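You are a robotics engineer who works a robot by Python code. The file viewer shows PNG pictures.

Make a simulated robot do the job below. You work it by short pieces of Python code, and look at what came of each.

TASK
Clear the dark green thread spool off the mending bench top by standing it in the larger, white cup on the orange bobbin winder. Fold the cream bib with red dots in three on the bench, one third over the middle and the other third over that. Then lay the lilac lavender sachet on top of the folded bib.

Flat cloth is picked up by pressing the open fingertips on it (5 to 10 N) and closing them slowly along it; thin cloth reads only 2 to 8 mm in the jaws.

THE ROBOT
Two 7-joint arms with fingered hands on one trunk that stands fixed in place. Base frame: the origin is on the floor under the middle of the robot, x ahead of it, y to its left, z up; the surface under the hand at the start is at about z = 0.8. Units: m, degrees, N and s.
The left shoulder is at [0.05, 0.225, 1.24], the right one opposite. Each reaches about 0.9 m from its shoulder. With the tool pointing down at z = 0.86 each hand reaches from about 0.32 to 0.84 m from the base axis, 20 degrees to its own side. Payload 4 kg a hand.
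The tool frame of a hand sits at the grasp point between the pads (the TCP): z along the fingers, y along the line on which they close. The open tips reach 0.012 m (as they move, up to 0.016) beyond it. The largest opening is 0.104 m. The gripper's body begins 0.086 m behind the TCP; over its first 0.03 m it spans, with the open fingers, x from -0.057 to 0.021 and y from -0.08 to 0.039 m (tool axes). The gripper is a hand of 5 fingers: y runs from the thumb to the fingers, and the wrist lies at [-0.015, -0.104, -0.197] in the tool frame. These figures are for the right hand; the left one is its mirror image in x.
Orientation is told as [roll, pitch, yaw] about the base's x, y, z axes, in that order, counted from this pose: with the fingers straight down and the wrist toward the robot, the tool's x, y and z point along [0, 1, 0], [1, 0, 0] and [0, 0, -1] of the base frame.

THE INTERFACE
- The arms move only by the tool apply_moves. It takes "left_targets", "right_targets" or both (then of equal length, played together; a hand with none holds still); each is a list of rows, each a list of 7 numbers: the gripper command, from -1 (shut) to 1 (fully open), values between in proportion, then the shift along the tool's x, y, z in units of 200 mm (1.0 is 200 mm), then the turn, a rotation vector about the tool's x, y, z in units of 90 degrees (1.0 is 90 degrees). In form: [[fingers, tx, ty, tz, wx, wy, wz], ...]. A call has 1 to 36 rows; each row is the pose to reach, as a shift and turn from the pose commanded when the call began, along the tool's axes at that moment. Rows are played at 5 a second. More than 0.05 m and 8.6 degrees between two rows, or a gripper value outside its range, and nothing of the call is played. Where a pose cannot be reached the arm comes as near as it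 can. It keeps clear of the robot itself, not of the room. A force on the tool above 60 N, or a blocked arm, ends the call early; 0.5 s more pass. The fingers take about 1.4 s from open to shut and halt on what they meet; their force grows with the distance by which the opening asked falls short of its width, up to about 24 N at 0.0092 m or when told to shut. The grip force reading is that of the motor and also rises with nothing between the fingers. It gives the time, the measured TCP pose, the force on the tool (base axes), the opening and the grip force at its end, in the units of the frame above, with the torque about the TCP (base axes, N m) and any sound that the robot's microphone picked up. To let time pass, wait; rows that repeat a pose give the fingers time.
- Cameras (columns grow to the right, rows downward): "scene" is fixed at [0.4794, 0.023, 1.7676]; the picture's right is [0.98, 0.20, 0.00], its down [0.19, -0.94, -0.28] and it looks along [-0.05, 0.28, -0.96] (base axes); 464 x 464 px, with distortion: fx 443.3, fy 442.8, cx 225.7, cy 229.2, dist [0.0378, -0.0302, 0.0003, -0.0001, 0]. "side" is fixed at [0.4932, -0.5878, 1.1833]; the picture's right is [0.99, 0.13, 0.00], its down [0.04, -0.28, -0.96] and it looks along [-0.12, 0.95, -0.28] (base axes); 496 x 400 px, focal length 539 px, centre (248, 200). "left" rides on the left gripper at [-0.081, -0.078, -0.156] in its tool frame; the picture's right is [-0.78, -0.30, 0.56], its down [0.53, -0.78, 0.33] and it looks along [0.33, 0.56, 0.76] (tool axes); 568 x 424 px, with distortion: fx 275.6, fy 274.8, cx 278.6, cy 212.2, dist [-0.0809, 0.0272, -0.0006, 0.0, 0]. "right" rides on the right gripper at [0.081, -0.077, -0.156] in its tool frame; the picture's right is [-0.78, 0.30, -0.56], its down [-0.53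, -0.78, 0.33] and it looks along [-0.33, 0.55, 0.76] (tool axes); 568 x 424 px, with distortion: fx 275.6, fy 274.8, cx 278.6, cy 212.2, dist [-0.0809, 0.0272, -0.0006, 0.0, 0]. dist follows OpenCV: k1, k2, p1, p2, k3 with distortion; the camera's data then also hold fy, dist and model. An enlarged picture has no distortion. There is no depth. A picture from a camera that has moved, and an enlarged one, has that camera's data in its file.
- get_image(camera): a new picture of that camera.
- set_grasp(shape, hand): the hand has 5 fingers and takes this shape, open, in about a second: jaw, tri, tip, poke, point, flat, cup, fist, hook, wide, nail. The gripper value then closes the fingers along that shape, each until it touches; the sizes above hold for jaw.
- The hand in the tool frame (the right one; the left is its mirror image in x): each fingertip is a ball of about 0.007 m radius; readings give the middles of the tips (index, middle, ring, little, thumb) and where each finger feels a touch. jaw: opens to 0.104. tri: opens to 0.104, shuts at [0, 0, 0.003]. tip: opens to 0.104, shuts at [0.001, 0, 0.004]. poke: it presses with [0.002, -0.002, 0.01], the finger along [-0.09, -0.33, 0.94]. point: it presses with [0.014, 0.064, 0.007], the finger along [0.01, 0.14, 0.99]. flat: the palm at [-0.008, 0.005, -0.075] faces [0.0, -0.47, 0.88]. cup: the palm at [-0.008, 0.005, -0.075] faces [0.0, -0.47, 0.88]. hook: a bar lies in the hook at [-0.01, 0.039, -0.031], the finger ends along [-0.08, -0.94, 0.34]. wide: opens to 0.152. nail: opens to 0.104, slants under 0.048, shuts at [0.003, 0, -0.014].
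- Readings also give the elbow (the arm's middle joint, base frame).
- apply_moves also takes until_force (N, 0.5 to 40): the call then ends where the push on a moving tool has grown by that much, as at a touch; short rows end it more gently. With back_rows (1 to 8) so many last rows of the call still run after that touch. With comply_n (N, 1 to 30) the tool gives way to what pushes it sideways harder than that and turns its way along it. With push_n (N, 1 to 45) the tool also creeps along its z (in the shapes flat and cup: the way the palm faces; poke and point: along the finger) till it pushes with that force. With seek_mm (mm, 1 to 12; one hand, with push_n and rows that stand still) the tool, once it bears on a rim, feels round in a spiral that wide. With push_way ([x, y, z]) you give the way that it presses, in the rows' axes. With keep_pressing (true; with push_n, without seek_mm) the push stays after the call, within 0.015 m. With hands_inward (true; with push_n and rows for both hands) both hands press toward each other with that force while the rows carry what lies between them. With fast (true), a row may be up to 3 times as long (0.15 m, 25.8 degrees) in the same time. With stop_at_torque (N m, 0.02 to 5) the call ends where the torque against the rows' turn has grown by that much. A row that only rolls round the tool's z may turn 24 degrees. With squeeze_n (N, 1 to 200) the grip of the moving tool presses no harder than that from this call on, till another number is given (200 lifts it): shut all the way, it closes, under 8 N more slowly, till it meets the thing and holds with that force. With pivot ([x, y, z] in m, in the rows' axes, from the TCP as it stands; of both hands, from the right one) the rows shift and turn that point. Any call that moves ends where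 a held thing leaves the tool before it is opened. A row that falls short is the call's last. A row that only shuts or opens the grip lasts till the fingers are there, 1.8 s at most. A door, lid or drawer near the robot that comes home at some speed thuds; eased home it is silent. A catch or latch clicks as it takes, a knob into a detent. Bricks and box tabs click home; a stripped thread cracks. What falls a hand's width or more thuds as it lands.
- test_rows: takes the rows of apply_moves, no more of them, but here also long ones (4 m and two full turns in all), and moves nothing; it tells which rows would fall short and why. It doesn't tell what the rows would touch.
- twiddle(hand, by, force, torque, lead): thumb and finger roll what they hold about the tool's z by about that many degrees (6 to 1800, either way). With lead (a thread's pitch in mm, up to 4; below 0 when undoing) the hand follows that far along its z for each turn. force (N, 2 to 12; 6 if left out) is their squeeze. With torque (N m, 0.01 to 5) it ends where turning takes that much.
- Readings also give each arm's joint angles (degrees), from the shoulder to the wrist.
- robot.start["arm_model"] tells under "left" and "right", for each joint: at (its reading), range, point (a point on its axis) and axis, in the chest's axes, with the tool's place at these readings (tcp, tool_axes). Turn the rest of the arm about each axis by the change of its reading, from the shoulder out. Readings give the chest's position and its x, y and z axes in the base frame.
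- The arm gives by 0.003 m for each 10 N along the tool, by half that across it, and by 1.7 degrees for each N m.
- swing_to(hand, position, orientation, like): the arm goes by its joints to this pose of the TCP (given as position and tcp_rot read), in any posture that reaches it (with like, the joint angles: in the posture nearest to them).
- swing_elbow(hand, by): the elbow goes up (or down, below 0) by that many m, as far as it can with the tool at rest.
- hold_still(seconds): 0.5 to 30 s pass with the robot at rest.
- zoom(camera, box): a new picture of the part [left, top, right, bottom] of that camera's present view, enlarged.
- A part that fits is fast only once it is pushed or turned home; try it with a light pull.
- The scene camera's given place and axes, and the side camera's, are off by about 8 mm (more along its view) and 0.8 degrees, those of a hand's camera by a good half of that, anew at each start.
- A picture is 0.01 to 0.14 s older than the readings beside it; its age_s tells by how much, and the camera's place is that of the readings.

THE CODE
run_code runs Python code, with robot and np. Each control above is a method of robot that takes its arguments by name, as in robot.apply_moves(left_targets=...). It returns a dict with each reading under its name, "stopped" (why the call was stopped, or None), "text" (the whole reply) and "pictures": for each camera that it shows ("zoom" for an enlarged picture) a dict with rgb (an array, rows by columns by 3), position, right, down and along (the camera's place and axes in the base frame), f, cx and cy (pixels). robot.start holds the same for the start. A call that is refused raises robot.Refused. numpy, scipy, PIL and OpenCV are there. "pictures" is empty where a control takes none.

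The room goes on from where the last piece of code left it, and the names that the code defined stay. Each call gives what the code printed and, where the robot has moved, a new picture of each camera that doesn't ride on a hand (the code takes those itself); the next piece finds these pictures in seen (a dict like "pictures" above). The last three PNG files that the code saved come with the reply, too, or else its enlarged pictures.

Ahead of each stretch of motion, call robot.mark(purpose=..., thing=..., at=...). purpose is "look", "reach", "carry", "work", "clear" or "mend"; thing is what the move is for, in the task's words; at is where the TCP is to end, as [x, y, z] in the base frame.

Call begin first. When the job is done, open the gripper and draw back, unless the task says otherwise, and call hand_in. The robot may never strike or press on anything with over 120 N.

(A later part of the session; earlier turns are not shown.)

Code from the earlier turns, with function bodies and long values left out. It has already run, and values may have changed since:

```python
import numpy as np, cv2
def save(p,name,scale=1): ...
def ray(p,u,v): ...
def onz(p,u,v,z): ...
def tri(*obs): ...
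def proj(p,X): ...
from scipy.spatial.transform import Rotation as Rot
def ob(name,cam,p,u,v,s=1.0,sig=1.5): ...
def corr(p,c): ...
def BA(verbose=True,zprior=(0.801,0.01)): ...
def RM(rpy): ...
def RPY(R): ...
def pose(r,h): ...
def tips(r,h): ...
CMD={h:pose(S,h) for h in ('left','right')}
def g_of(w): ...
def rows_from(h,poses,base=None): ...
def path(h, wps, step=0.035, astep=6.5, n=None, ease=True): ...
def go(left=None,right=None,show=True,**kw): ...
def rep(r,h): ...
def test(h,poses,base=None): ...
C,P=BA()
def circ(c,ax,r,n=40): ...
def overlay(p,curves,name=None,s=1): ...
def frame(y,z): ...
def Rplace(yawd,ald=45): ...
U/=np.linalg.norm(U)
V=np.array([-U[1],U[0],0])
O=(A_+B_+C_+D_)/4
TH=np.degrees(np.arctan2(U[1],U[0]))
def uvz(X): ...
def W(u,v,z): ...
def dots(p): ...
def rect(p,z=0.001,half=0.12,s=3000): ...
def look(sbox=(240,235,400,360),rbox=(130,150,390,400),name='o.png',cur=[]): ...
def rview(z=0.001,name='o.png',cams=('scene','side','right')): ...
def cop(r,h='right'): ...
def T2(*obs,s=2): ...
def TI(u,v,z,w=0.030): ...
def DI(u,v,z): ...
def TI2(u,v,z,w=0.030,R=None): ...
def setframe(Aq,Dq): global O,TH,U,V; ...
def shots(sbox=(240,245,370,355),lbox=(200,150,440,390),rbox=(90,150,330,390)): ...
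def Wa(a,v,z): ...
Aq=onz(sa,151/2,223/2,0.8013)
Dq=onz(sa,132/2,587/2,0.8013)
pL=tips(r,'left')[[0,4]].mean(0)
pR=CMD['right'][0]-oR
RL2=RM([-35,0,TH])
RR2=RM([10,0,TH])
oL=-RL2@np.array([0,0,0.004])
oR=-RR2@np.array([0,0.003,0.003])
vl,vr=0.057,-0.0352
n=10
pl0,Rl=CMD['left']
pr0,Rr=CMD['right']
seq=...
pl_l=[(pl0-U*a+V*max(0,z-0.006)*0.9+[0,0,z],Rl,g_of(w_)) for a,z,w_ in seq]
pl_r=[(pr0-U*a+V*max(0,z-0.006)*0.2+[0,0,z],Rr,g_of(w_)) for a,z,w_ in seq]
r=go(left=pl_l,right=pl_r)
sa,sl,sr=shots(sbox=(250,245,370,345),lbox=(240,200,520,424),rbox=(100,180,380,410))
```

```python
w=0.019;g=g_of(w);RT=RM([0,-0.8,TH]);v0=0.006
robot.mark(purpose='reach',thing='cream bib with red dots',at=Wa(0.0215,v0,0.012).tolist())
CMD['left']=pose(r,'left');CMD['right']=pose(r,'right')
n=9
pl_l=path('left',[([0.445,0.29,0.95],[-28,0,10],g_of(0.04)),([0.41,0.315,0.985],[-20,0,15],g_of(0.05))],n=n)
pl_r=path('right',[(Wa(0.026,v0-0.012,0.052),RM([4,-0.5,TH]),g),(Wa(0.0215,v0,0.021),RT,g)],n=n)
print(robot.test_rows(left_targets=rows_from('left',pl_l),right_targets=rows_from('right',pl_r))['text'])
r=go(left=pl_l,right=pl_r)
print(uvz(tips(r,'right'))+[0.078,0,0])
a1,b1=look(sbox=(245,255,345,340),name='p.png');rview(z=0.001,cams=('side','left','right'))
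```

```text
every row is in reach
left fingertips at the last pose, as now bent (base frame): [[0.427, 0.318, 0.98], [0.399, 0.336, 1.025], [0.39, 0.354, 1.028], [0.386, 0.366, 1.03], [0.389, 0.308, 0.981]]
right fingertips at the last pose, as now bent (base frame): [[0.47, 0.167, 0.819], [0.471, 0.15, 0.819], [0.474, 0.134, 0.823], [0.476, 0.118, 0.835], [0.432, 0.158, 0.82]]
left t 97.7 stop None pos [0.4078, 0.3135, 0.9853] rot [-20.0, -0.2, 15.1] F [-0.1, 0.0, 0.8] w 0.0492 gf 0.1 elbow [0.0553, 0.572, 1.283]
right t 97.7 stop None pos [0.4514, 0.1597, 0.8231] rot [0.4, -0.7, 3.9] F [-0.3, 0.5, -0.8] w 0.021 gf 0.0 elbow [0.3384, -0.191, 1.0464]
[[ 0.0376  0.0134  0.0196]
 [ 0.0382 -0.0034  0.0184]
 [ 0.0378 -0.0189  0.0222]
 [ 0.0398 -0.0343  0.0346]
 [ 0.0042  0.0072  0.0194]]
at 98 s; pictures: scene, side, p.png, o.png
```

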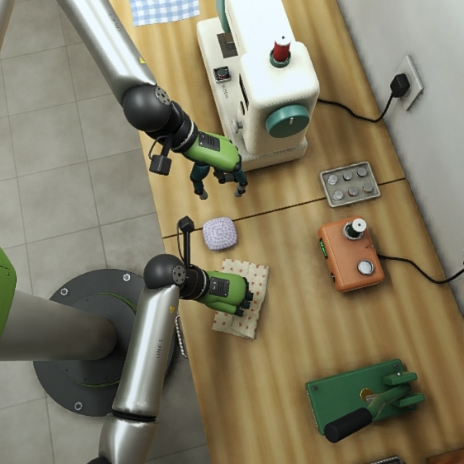

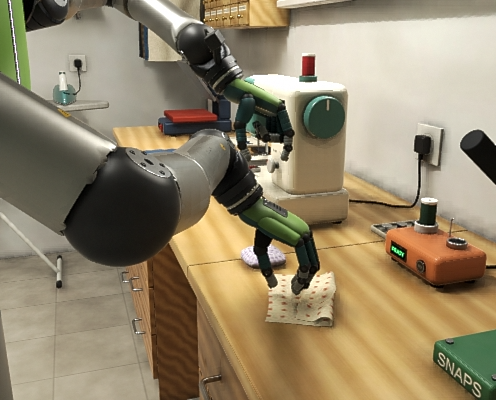

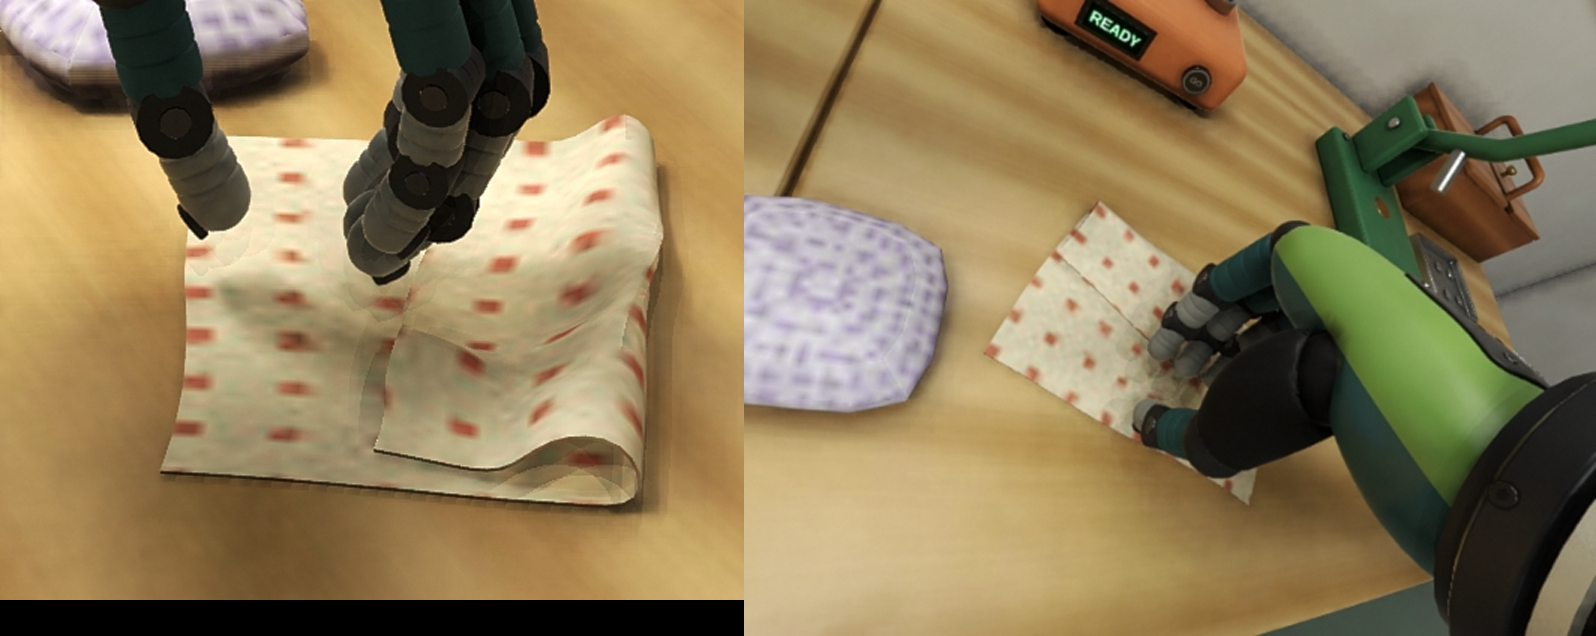

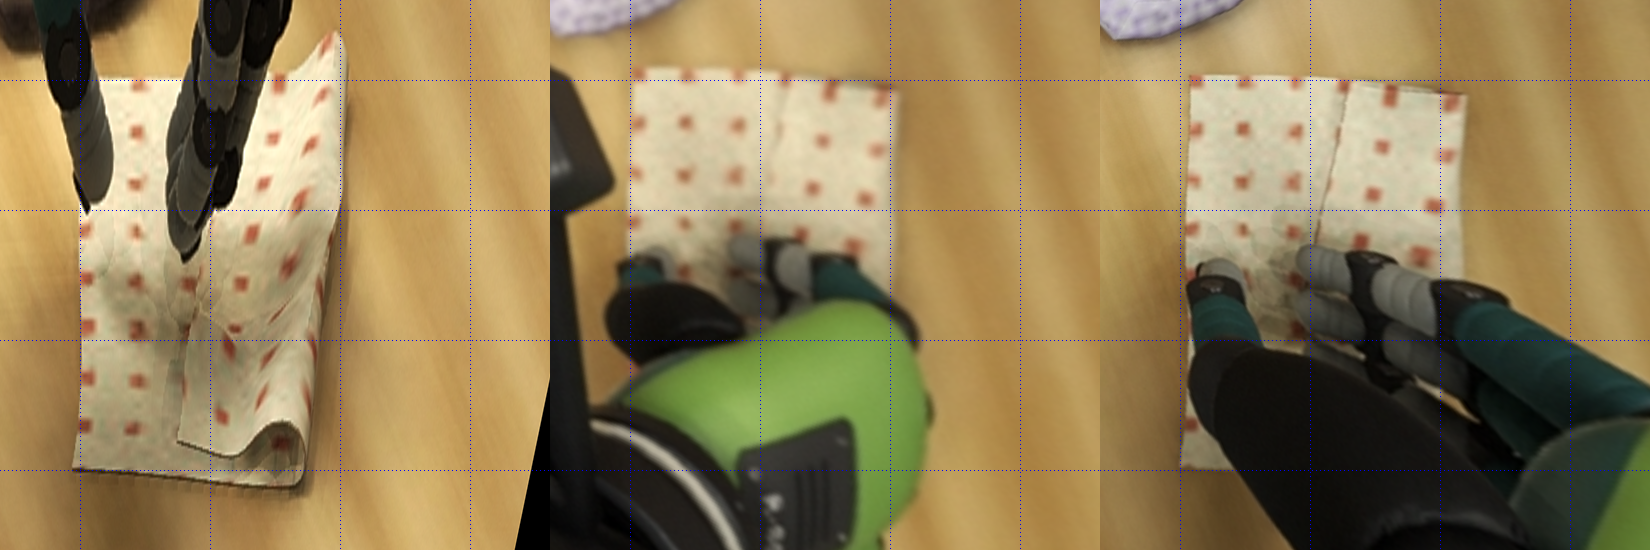

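```python
p,R=CMD['right']
pl=[(p-[0,0,0.004],R,g)]+[(p-[0,0,0.006],R,g)]*6
r=go(right=pl,push_n=9)
print(uvz(tips(r,'right'))+[0.078,0,0],r.get('right_touch'));cop(r)
a1,b1=look(sbox=(255,270,335,335),name='p.png')
```

```text
right t 99.6 stop None pos [0.4528, 0.1599, 0.8105] rot [0.5, -1.1, 3.8] F [0.7, -1.1, 10.9] w 0.0168 gf 1.8 elbow [0.3369, -0.1924, 1.0395]
[[ 0.0346  0.013   0.0076]
 [ 0.0374 -0.0032  0.0072]
 [ 0.0332 -0.0196  0.0099]
 [ 0.035  -0.0346  0.0214]
 [ 0.0114  0.0086  0.0086]] [None, None, None, None, [0.0037, -0.0142, 0.0109]]
F [-0.55 -0.37  8.7 ] M [ 0.03 -0.04  0.05] cop u 0.0048275615704910305 v 0.003118350776207234
at 100 s; pictures: scene, side, p.png
```

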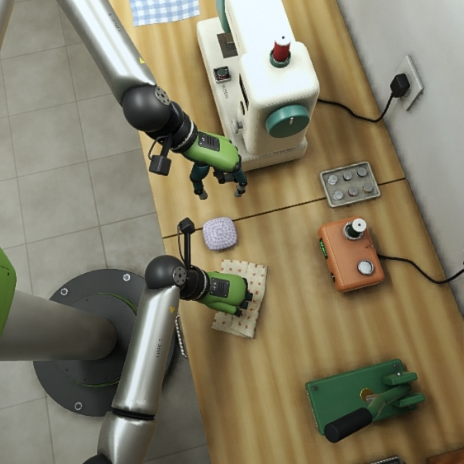

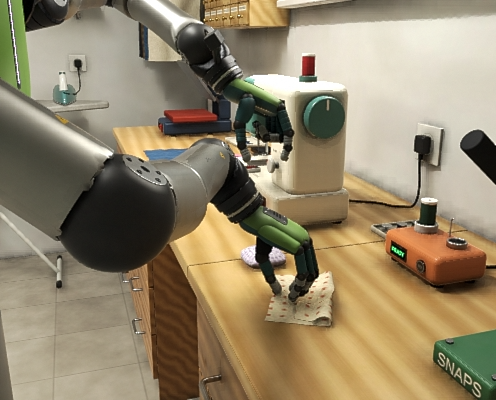

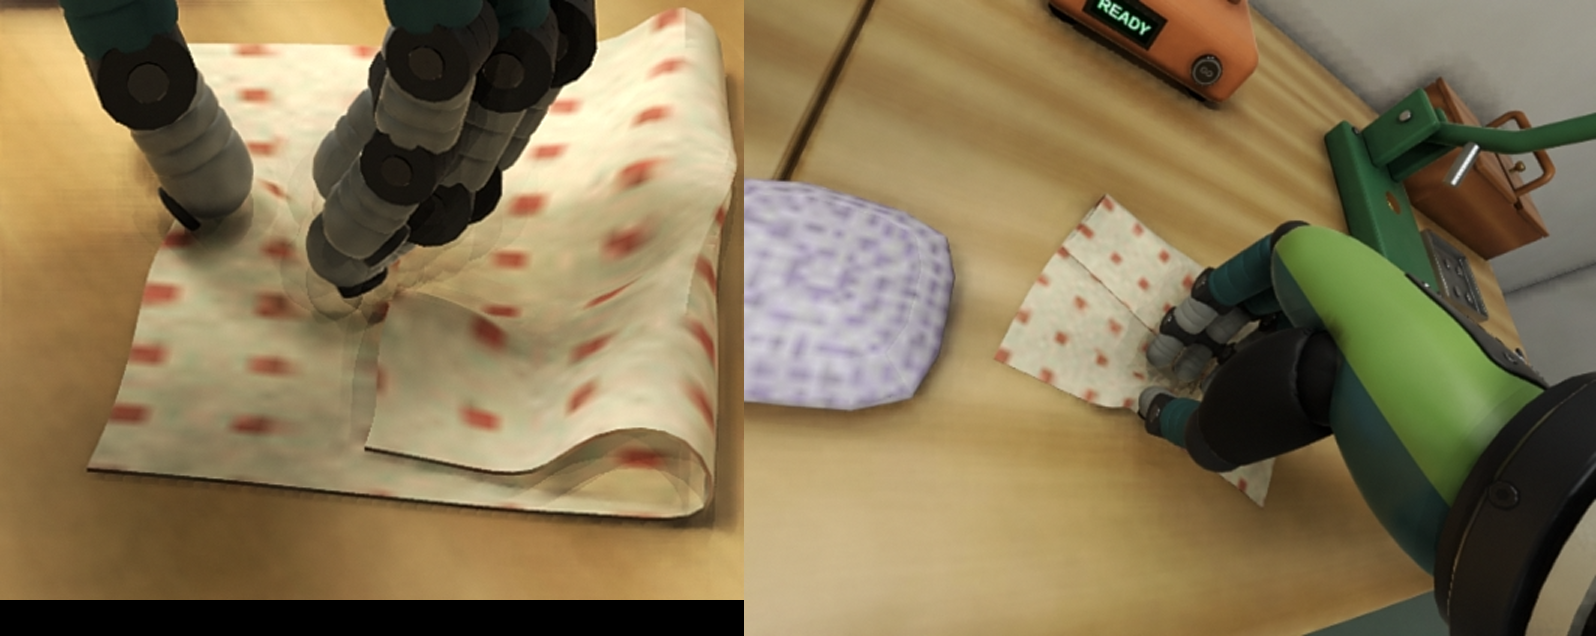

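```python
robot.mark(purpose='work',thing='cream bib with red dots',at=Wa(0.09,v0,0.022).tolist())
p,R=CMD['right']
pl=[(p,R,g_of(w)) for w in (0.013,0.009,0.005,0.0,0.0)]
r=go(right=pl,push_n=7)
print(uvz(tips(r,'right'))+[0.078,0,0],r['right_fingertips'],r.get('right_touch'));cop(r)
a1,b1=look(sbox=(255,270,335,335),name='p.png')
za=corr(robot.zoom(camera='right',box=[160,160,360,340])['pictures']['zoom'],C['right']);save(za,'za.png',1.6)
```

```text
right t 101.5 stop None pos [0.4517, 0.1617, 0.8112] rot [0.6, -1.1, 3.8] F [0.9, 2.0, 9.2] w 0.0045 gf 24.4 elbow [0.3353, -0.1925, 1.0399]
[[ 0.0293  0.0134  0.008 ]
 [ 0.0264 -0.0011  0.0094]
 [ 0.0248 -0.0171  0.0099]
 [ 0.0278 -0.0326  0.0227]
 [ 0.0246  0.0104  0.0118]] [[0.0038, 0.0079, 0.0029], [-0.0107, 0.0051, 0.0013], [-0.0267, 0.0036, 0.0006], [-0.0421, 0.0069, -0.0123], [0.0008, 0.0033, -0.001]] None
F [ 0.95 -0.23  6.72] M [ 0.06 -0.07 -0.02] cop u 0.011015483245544654 v 0.008178353200166374
at 102 s; pictures: scene, side, p.png, za.png
```

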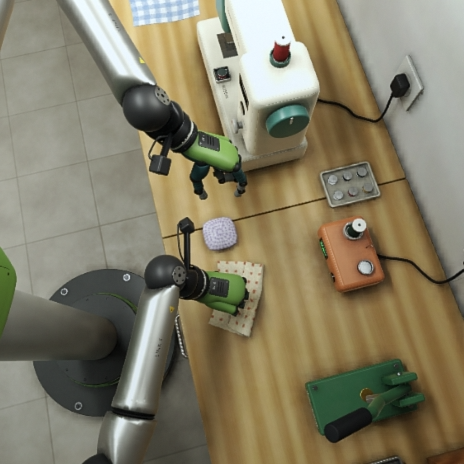

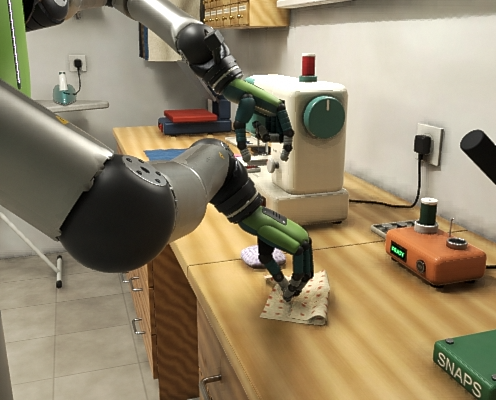

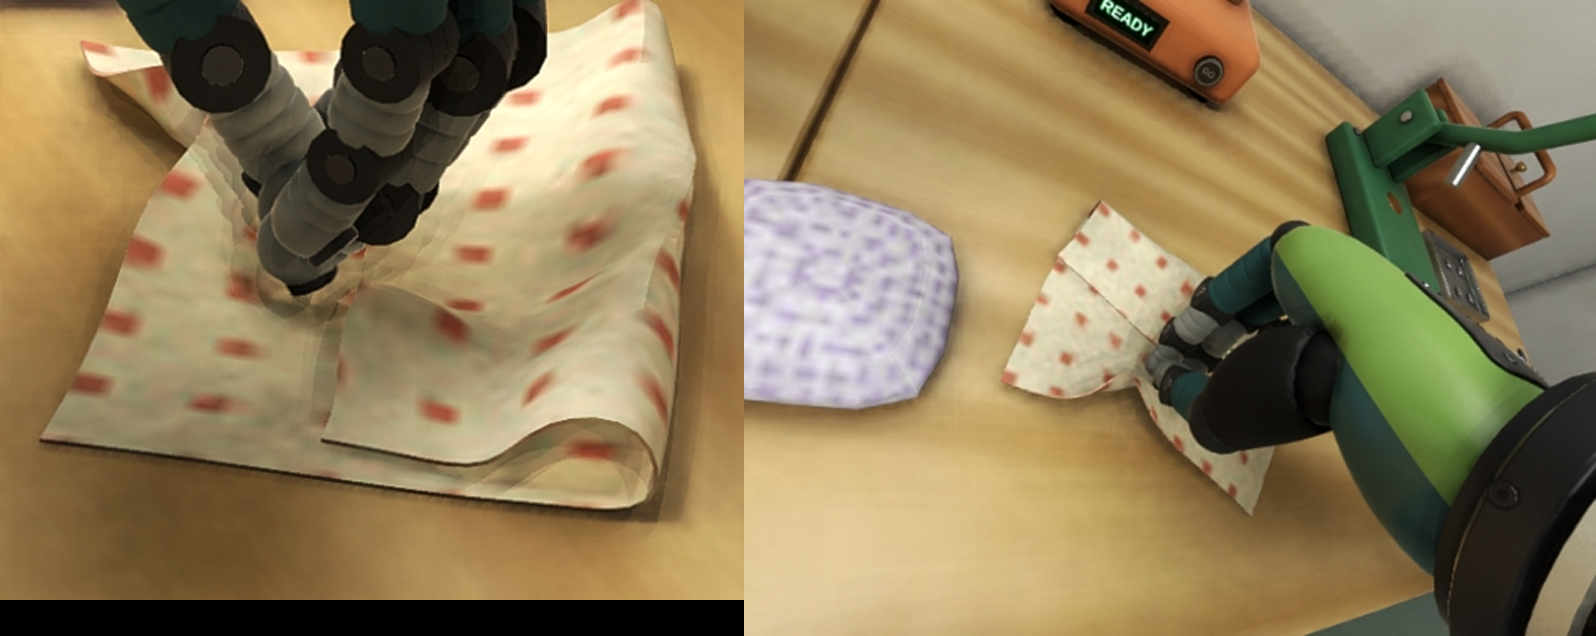

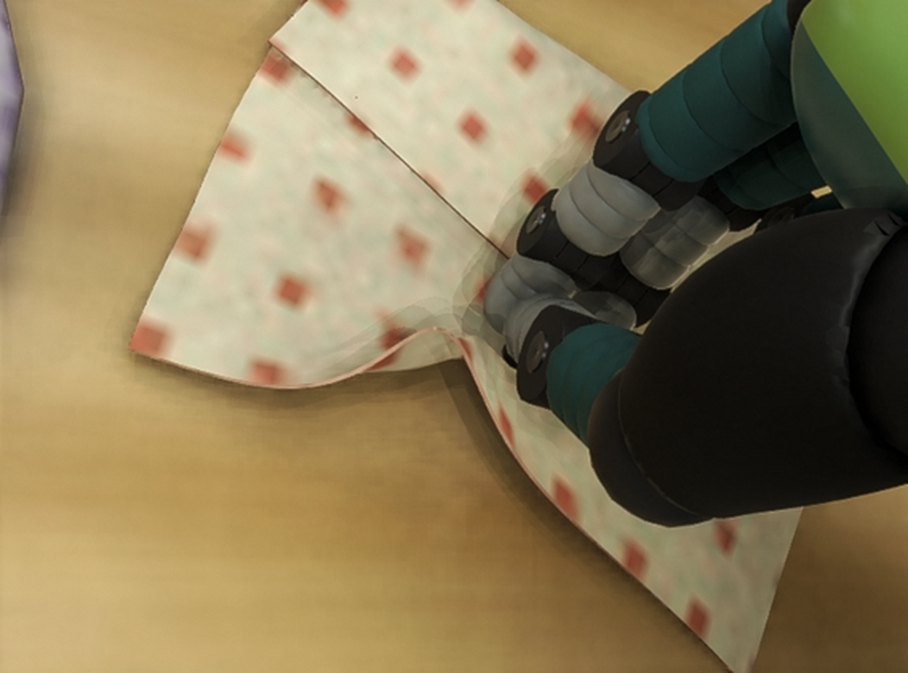

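```python
p,R=CMD['right']
pl=[(p+[0,0,dz]+U*du,R,-1) for dz,du in [(0.005,0),(0.011,0.001),(0.018,0.003),(0.024,0.006)]]
r=go(right=pl)
print(uvz(tips(r,'right'))+[0.078,0,0])
a1,b1=look(sbox=(250,260,345,340),name='p.png')
za=corr(robot.zoom(camera='right',box=[140,150,360,360])['pictures']['zoom'],C['right']);save(za,'za.png',1.6)
```

```text
right t 102.7 stop stopped in row 4 (right hand): the held thing left the tool; the commanded pose is now the measured one pos [0.453, 0.1597, 0.8155] rot [0.0, -0.6, 4.0] F [0.1, 0.5, -0.1] w 0.0 gf 16.4 elbow [0.3375, -0.1918, 1.0408]
[[ 0.0292  0.0129  0.0108]
 [ 0.0266 -0.0037  0.0111]
 [ 0.0254 -0.0199  0.0156]
 [ 0.0268 -0.034   0.0276]
 [ 0.0192  0.007   0.0118]]
at 103 s; pictures: scene, side, p.png, za.png
```

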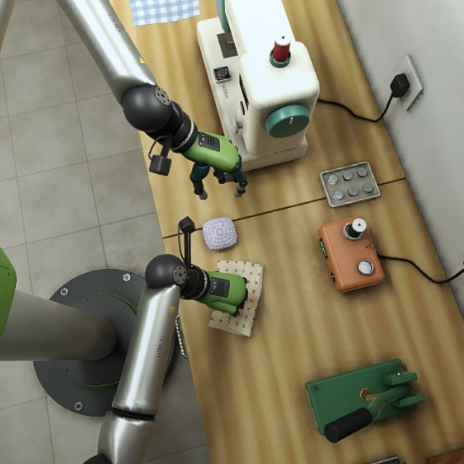

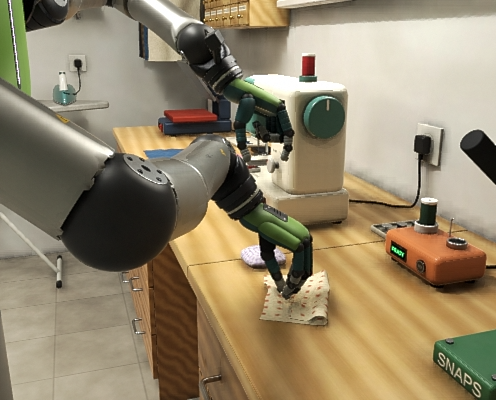

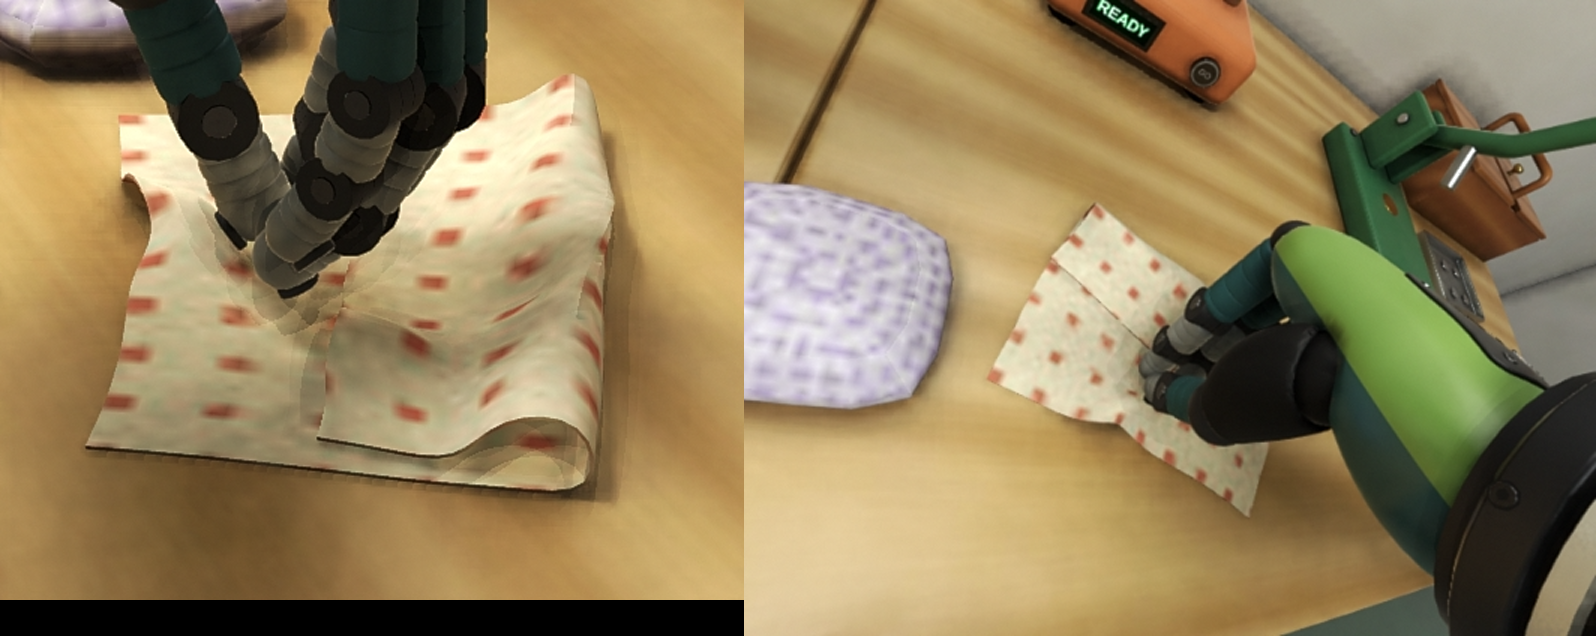

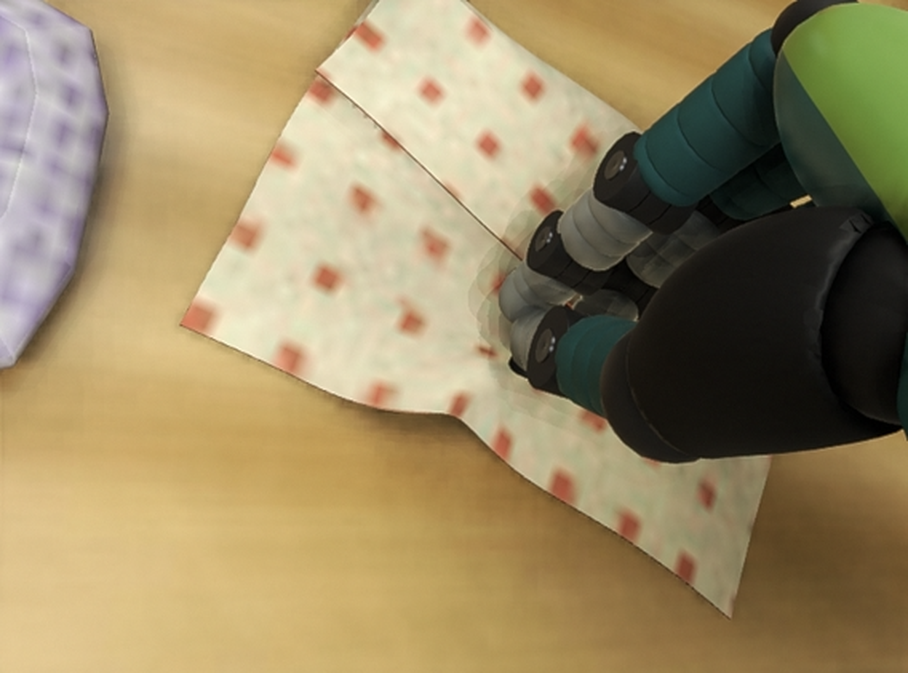

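```python
CMD['right']=pose(r,'right')
sa=corr(robot.zoom(camera='side',box=[250,260,345,340])['pictures']['zoom'],C['side']);save(sa,'s.png',2)
print(uvz(onz(a1,119/1.5,115/1.5,0.8013)),uvz(onz(a1,86/1.5,447/1.5,0.8013)))
setframe(onz(a1,119/1.5,115/1.5,0.8013),onz(a1,86/1.5,447/1.5,0.8013));print(O,TH)
rview(z=0.001,cams=('scene','side','right'))
```

```text
[-0.0877  0.0732  0.0008] [-0.0891 -0.0721  0.0008]
[0.4986 0.1551 0.8005] 3.463635770594198
at 103 s; pictures: s.png, o.png
```

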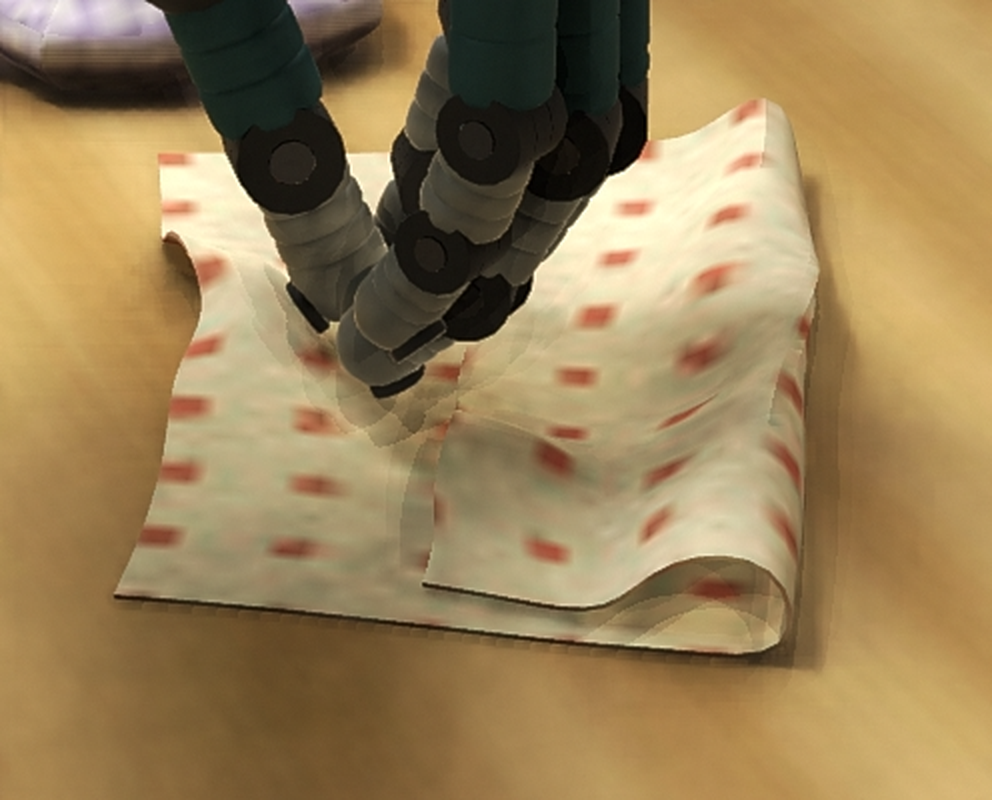

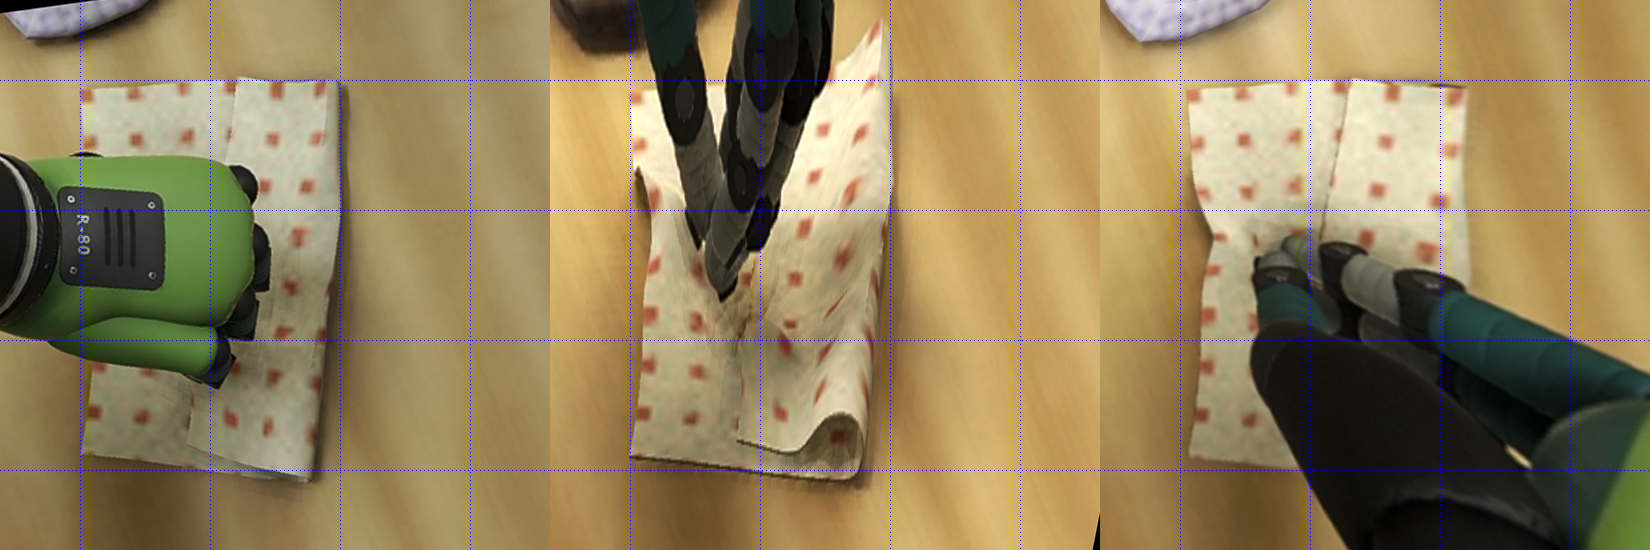

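```python
def T3(*obs):
    X,e=tri(*[(p,(u+.5)/s-.5,(v+.5)/s-.5) for p,u,v,s in obs]);return np.round((uvz(X)+[0.078,0,0])*1000,1),e
for n,o in [('r1',((sa,172,160,2),(za,200,318,1.6))),('r2',((sa,178,207,2),(za,290,357,1.6))),('r4',((sa,210,268,2),(za,459,403,1.6))),('r5',((sa,203,346,2),(za,502,442,1.6))),('r6',((sa,188,406,2),(za,562,485,1.6))),('r7',((sa,180,471,2),(za,629,524,1.6)))]: print(n,T3(*o))
zl=corr(robot.zoom(camera='left',box=[380,180,540,320])['pictures']['zoom'],C['left'])
print(proj(corr(robot.get_image(camera='left')['pictures']['left'],C['left']),[Wa(0,0.025,0.005)]))
zs2=corr(robot.zoom(camera='side',box=[255,268,295,303])['pictures']['zoom'],C['side']);save(zs2,'zs.png',1.6)
zr2=corr(robot.zoom(camera='right',box=[180,240,300,330])['pictures']['zoom'],C['right']);save(zr2,'zr.png',1.6);save(zl,'zl.png',1.6)
```

```text
r1 (array([ 3.7, 71.3,  1. ]), [0.0016, 0.0016])
r2 (array([ 5.4, 52.7,  1.4]), [0.0015, 0.0015])
r4 (array([11.7, 18.1,  7.8]), [0.0017, 0.0017])
r5 (array([11.2,  2.7,  2.1]), [0.0016, 0.0016])
r6 (array([  9.6, -15.7,   1.4]), [0.0016, 0.0016])
r7 (array([  9.2, -36.2,   1.6]), [0.0017, 0.0017])
[[433.9754 286.6321]]
at 103 s; pictures: zs.png, zr.png, zl.png
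```

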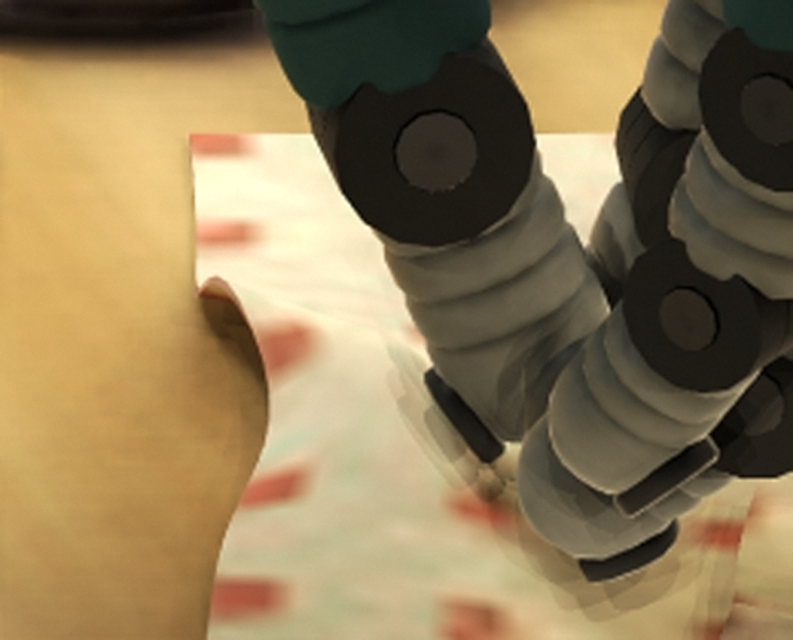

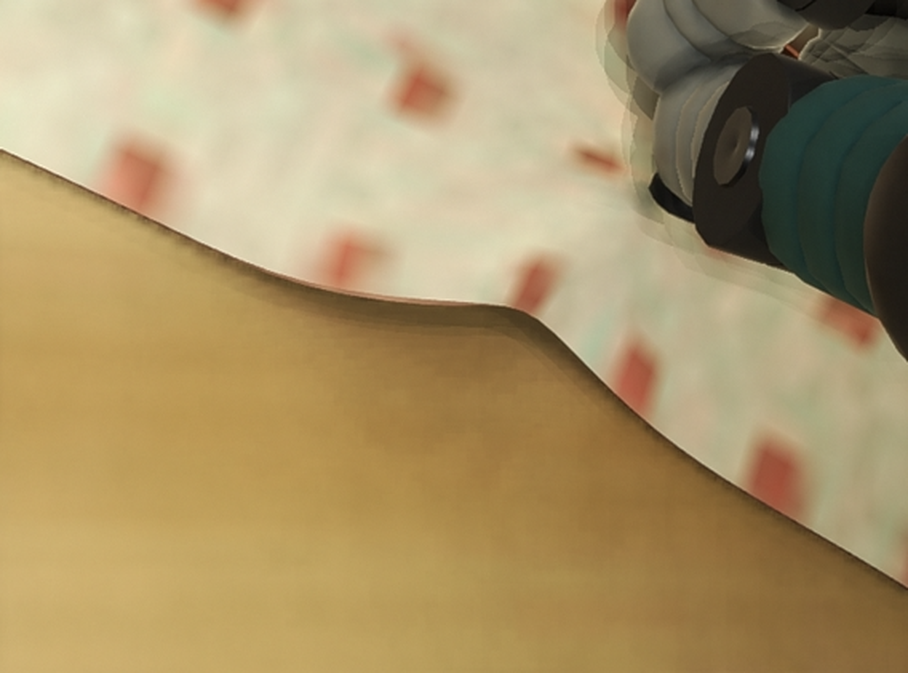

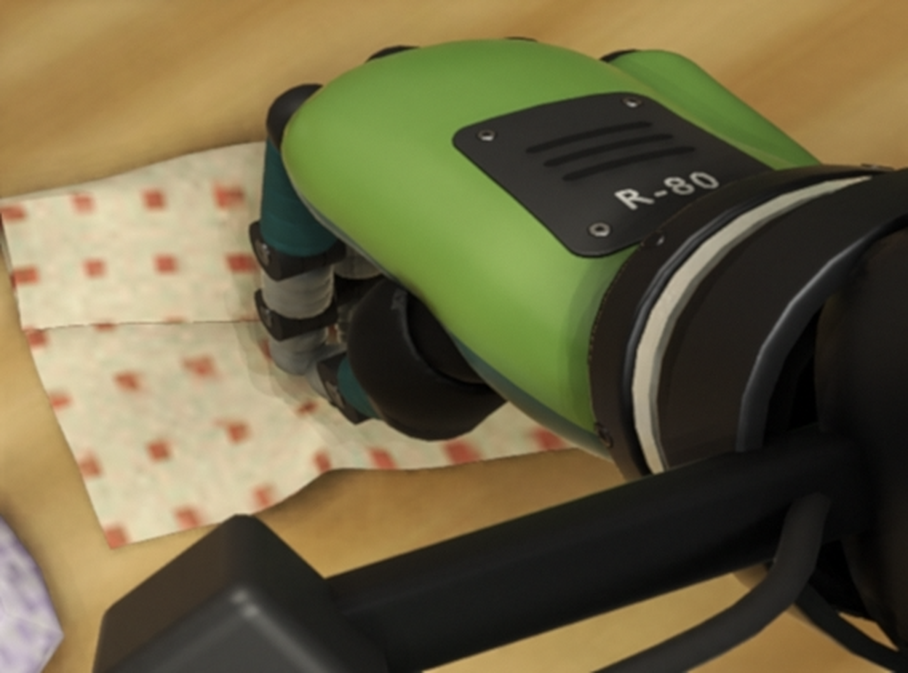

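```python
w=0.029;g=g_of(w);RT=RM([0,-1.3,TH]);v0=0.029
robot.mark(purpose='mend',thing='cream bib with red dots',at=Wa(0.028,v0,0.012).tolist())
p,R=CMD['right']
pl=[(p+[0,0,0.007],R,g_of(0.006)),(Wa(0.031,0.014,0.026),RT,g_of(0.018)),(Wa(0.029,0.025,0.026),RT,g),(Wa(0.028,v0,0.021),RT,g),(Wa(0.028,v0,0.019),RT,g)]
r=go(right=pl)
print(uvz(tips(r,'right'))+[0.078,0,0])
a1,b1=look(sbox=(250,255,345,335),name='p.png');rview(z=0.001,cams=('side','left','right'))
```

```text
right t 104.3 stop None pos [0.4463, 0.181, 0.8186] rot [0.1, -1.2, 3.6] F [-0.6, -0.1, -0.5] w 0.0286 gf 0.0 elbow [0.3312, -0.1685, 1.0393]
[[ 0.0485  0.0354  0.0148]
 [ 0.0495  0.0181  0.0145]
 [ 0.0489  0.0023  0.0185]
 [ 0.0511 -0.0143  0.0305]
 [ 0.0051  0.0282  0.0149]]
at 104 s; pictures: scene, side, p.png, o.png
```

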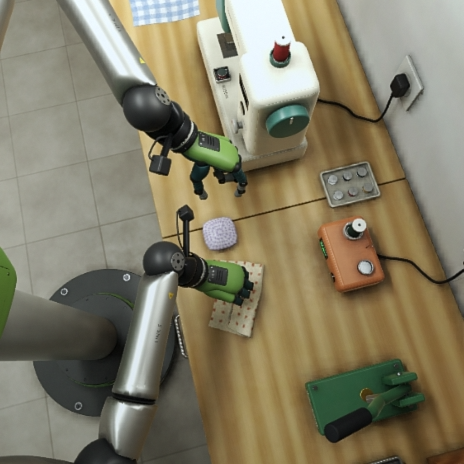

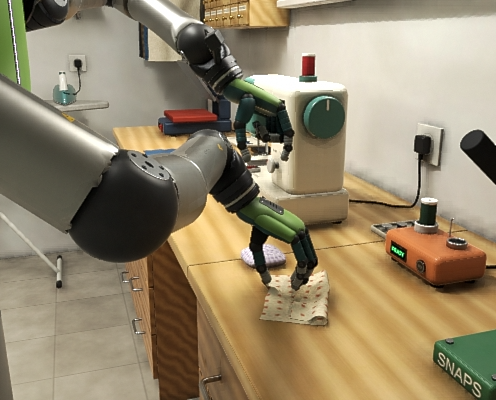

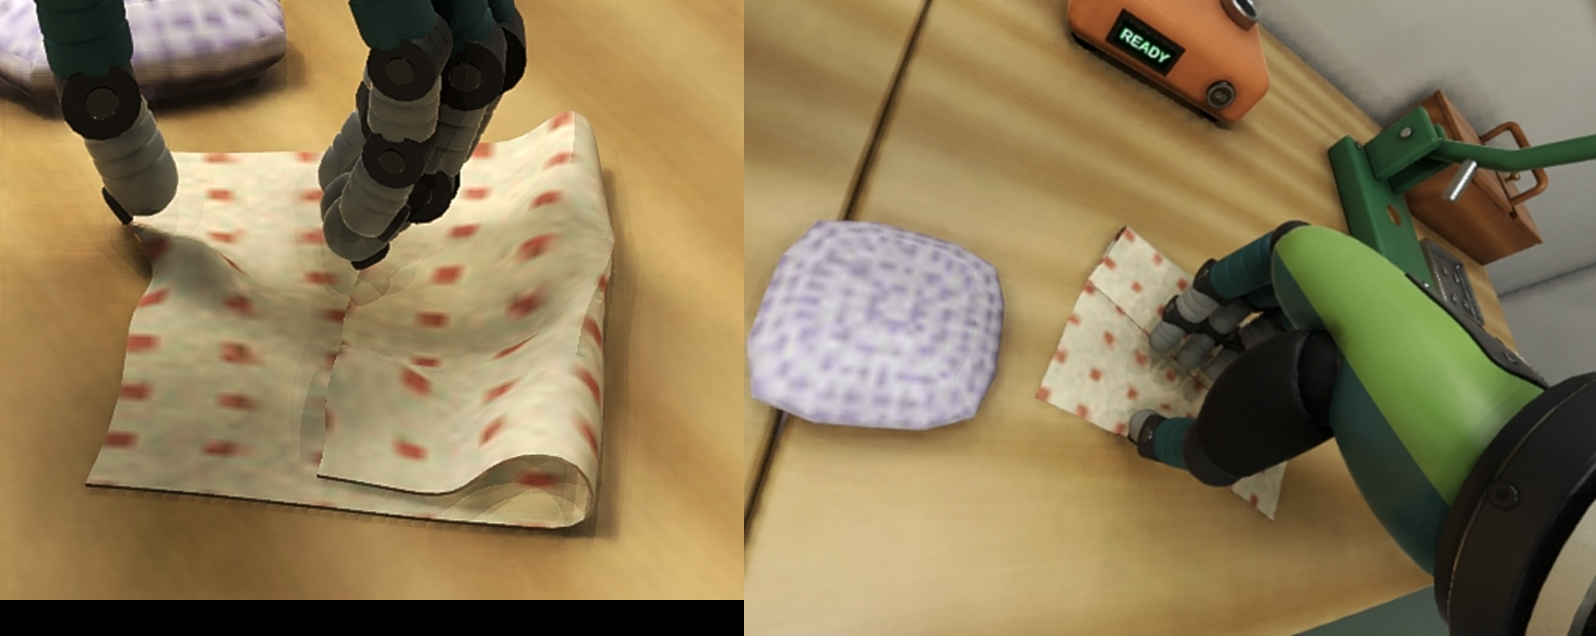

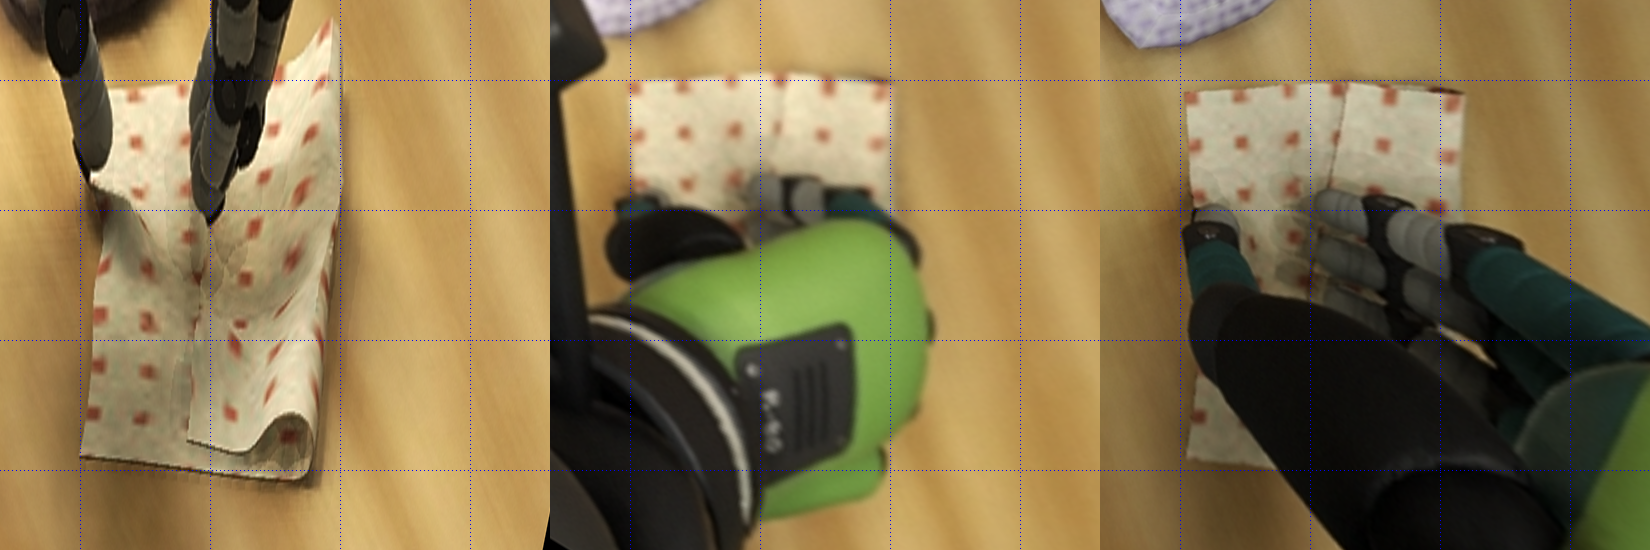

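```python
p,R=CMD['right'];q=p+U*0.001
pl=[(q-[0,0,0.002],R,g)]+[(q-[0,0,0.003],R,g)]*4
r=go(right=pl,push_n=9)
print(uvz(tips(r,'right'))+[0.078,0,0],r.get('right_touch'));cop(r)
a1,b1=look(sbox=(255,265,335,330),name='p.png')
za=corr(robot.zoom(camera='right',box=[180,170,360,340])['pictures']['zoom'],C['right']);save(za,'za.png',1.6)
```

```text
right t 105.7 stop None pos [0.4481, 0.1815, 0.8127] rot [0.3, -1.0, 3.6] F [-0.4, -0.7, 10.2] w 0.0279 gf 0.1 elbow [0.3322, -0.1689, 1.0374]
[[ 0.0503  0.0358  0.0088]
 [ 0.0513  0.0185  0.0085]
 [ 0.0508  0.0027  0.0124]
 [ 0.053  -0.0139  0.0244]
 [ 0.0071  0.0286  0.0083]] [None, None, None, None, [0.0033, -0.0264, 0.0118]]
F [-0.9  -0.98  9.96] M [-0.01  0.25  0.05] cop u -0.025115209458450166 v 0.0005142595835950248
at 106 s; pictures: scene, side, p.png, za.png
```

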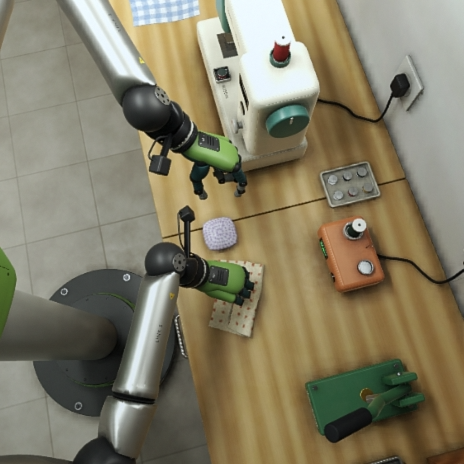

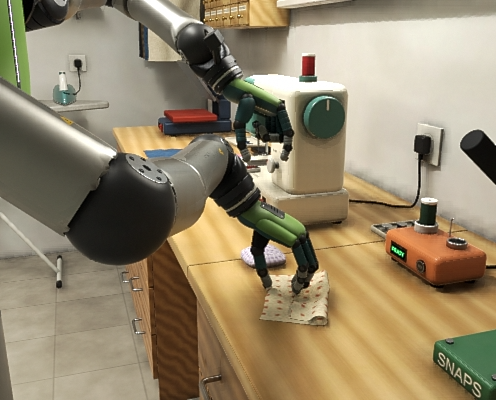

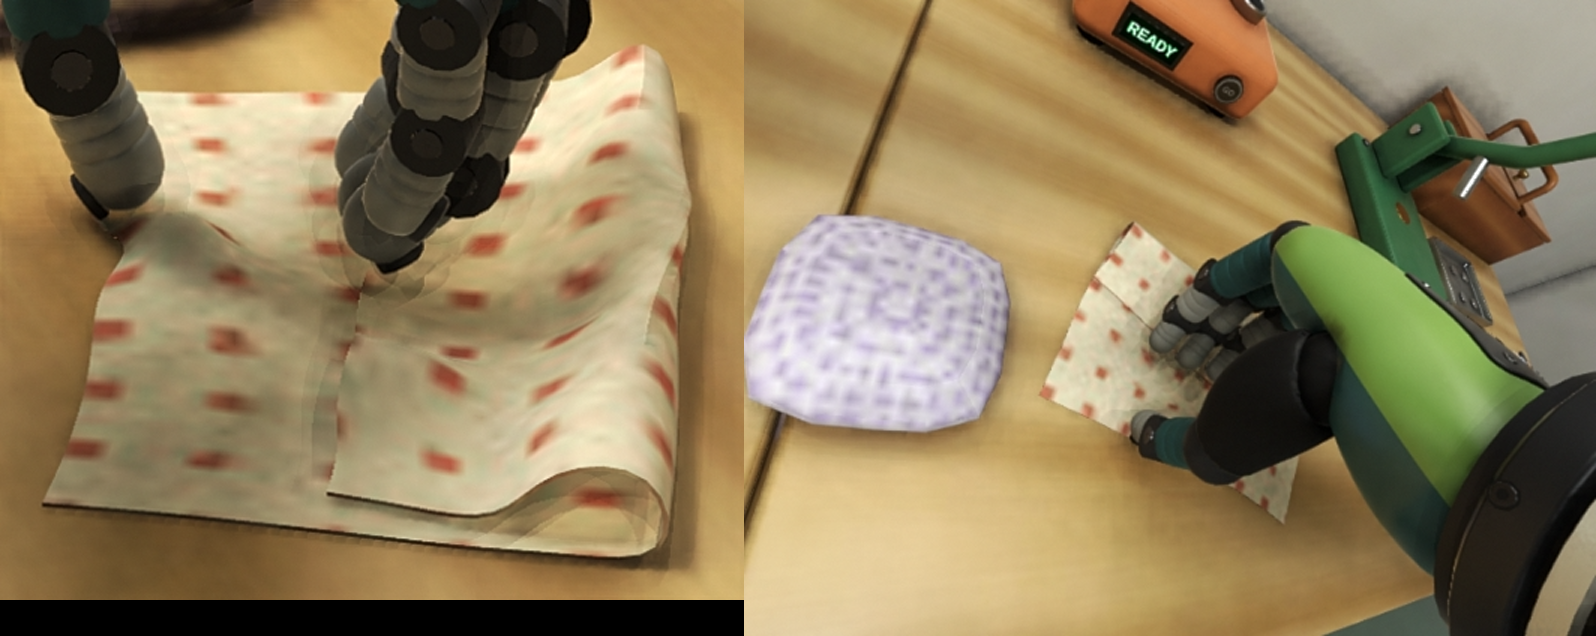

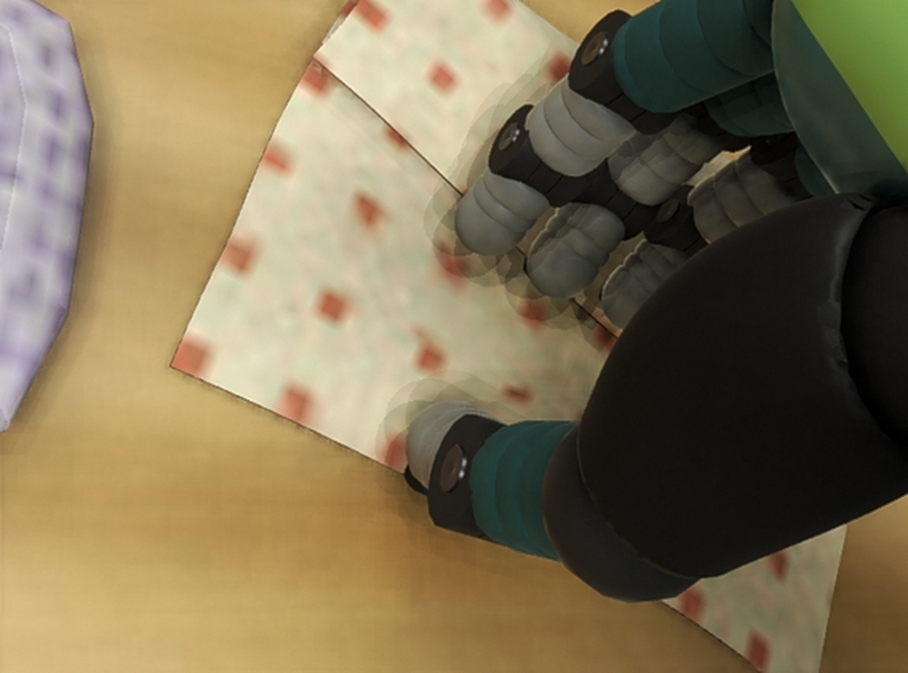

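```python
p,R=CMD['right']
R2=Rot.from_rotvec(V*np.radians(0.9)).as_matrix()@R
r=go(right=[(p,R2,g)]*3,push_n=10)
print(uvz(tips(r,'right'))+[0.078,0,0],r.get('right_touch'));cop(r)
```

```text
right t 106.5 stop None pos [0.4486, 0.1814, 0.8123] rot [0.5, -0.5, 3.8] F [-0.1, -0.7, 8.6] w 0.0296 gf 0.1 elbow [0.3296, -0.1687, 1.0357]
[[ 0.0508  0.0358  0.0082]
 [ 0.0518  0.0185  0.0079]
 [ 0.0513  0.0027  0.0118]
 [ 0.0537 -0.014   0.0236]
 [ 0.0071  0.0292  0.0097]] [None, None, None, None, [0.0043, -0.0259, 0.012]]
F [-0.02 -1.14  8.97] M [-0.01  0.15  0.05] cop u -0.016759214254836605 v -0.0001025059199606805
at 107 s; pictures: scene, side
```

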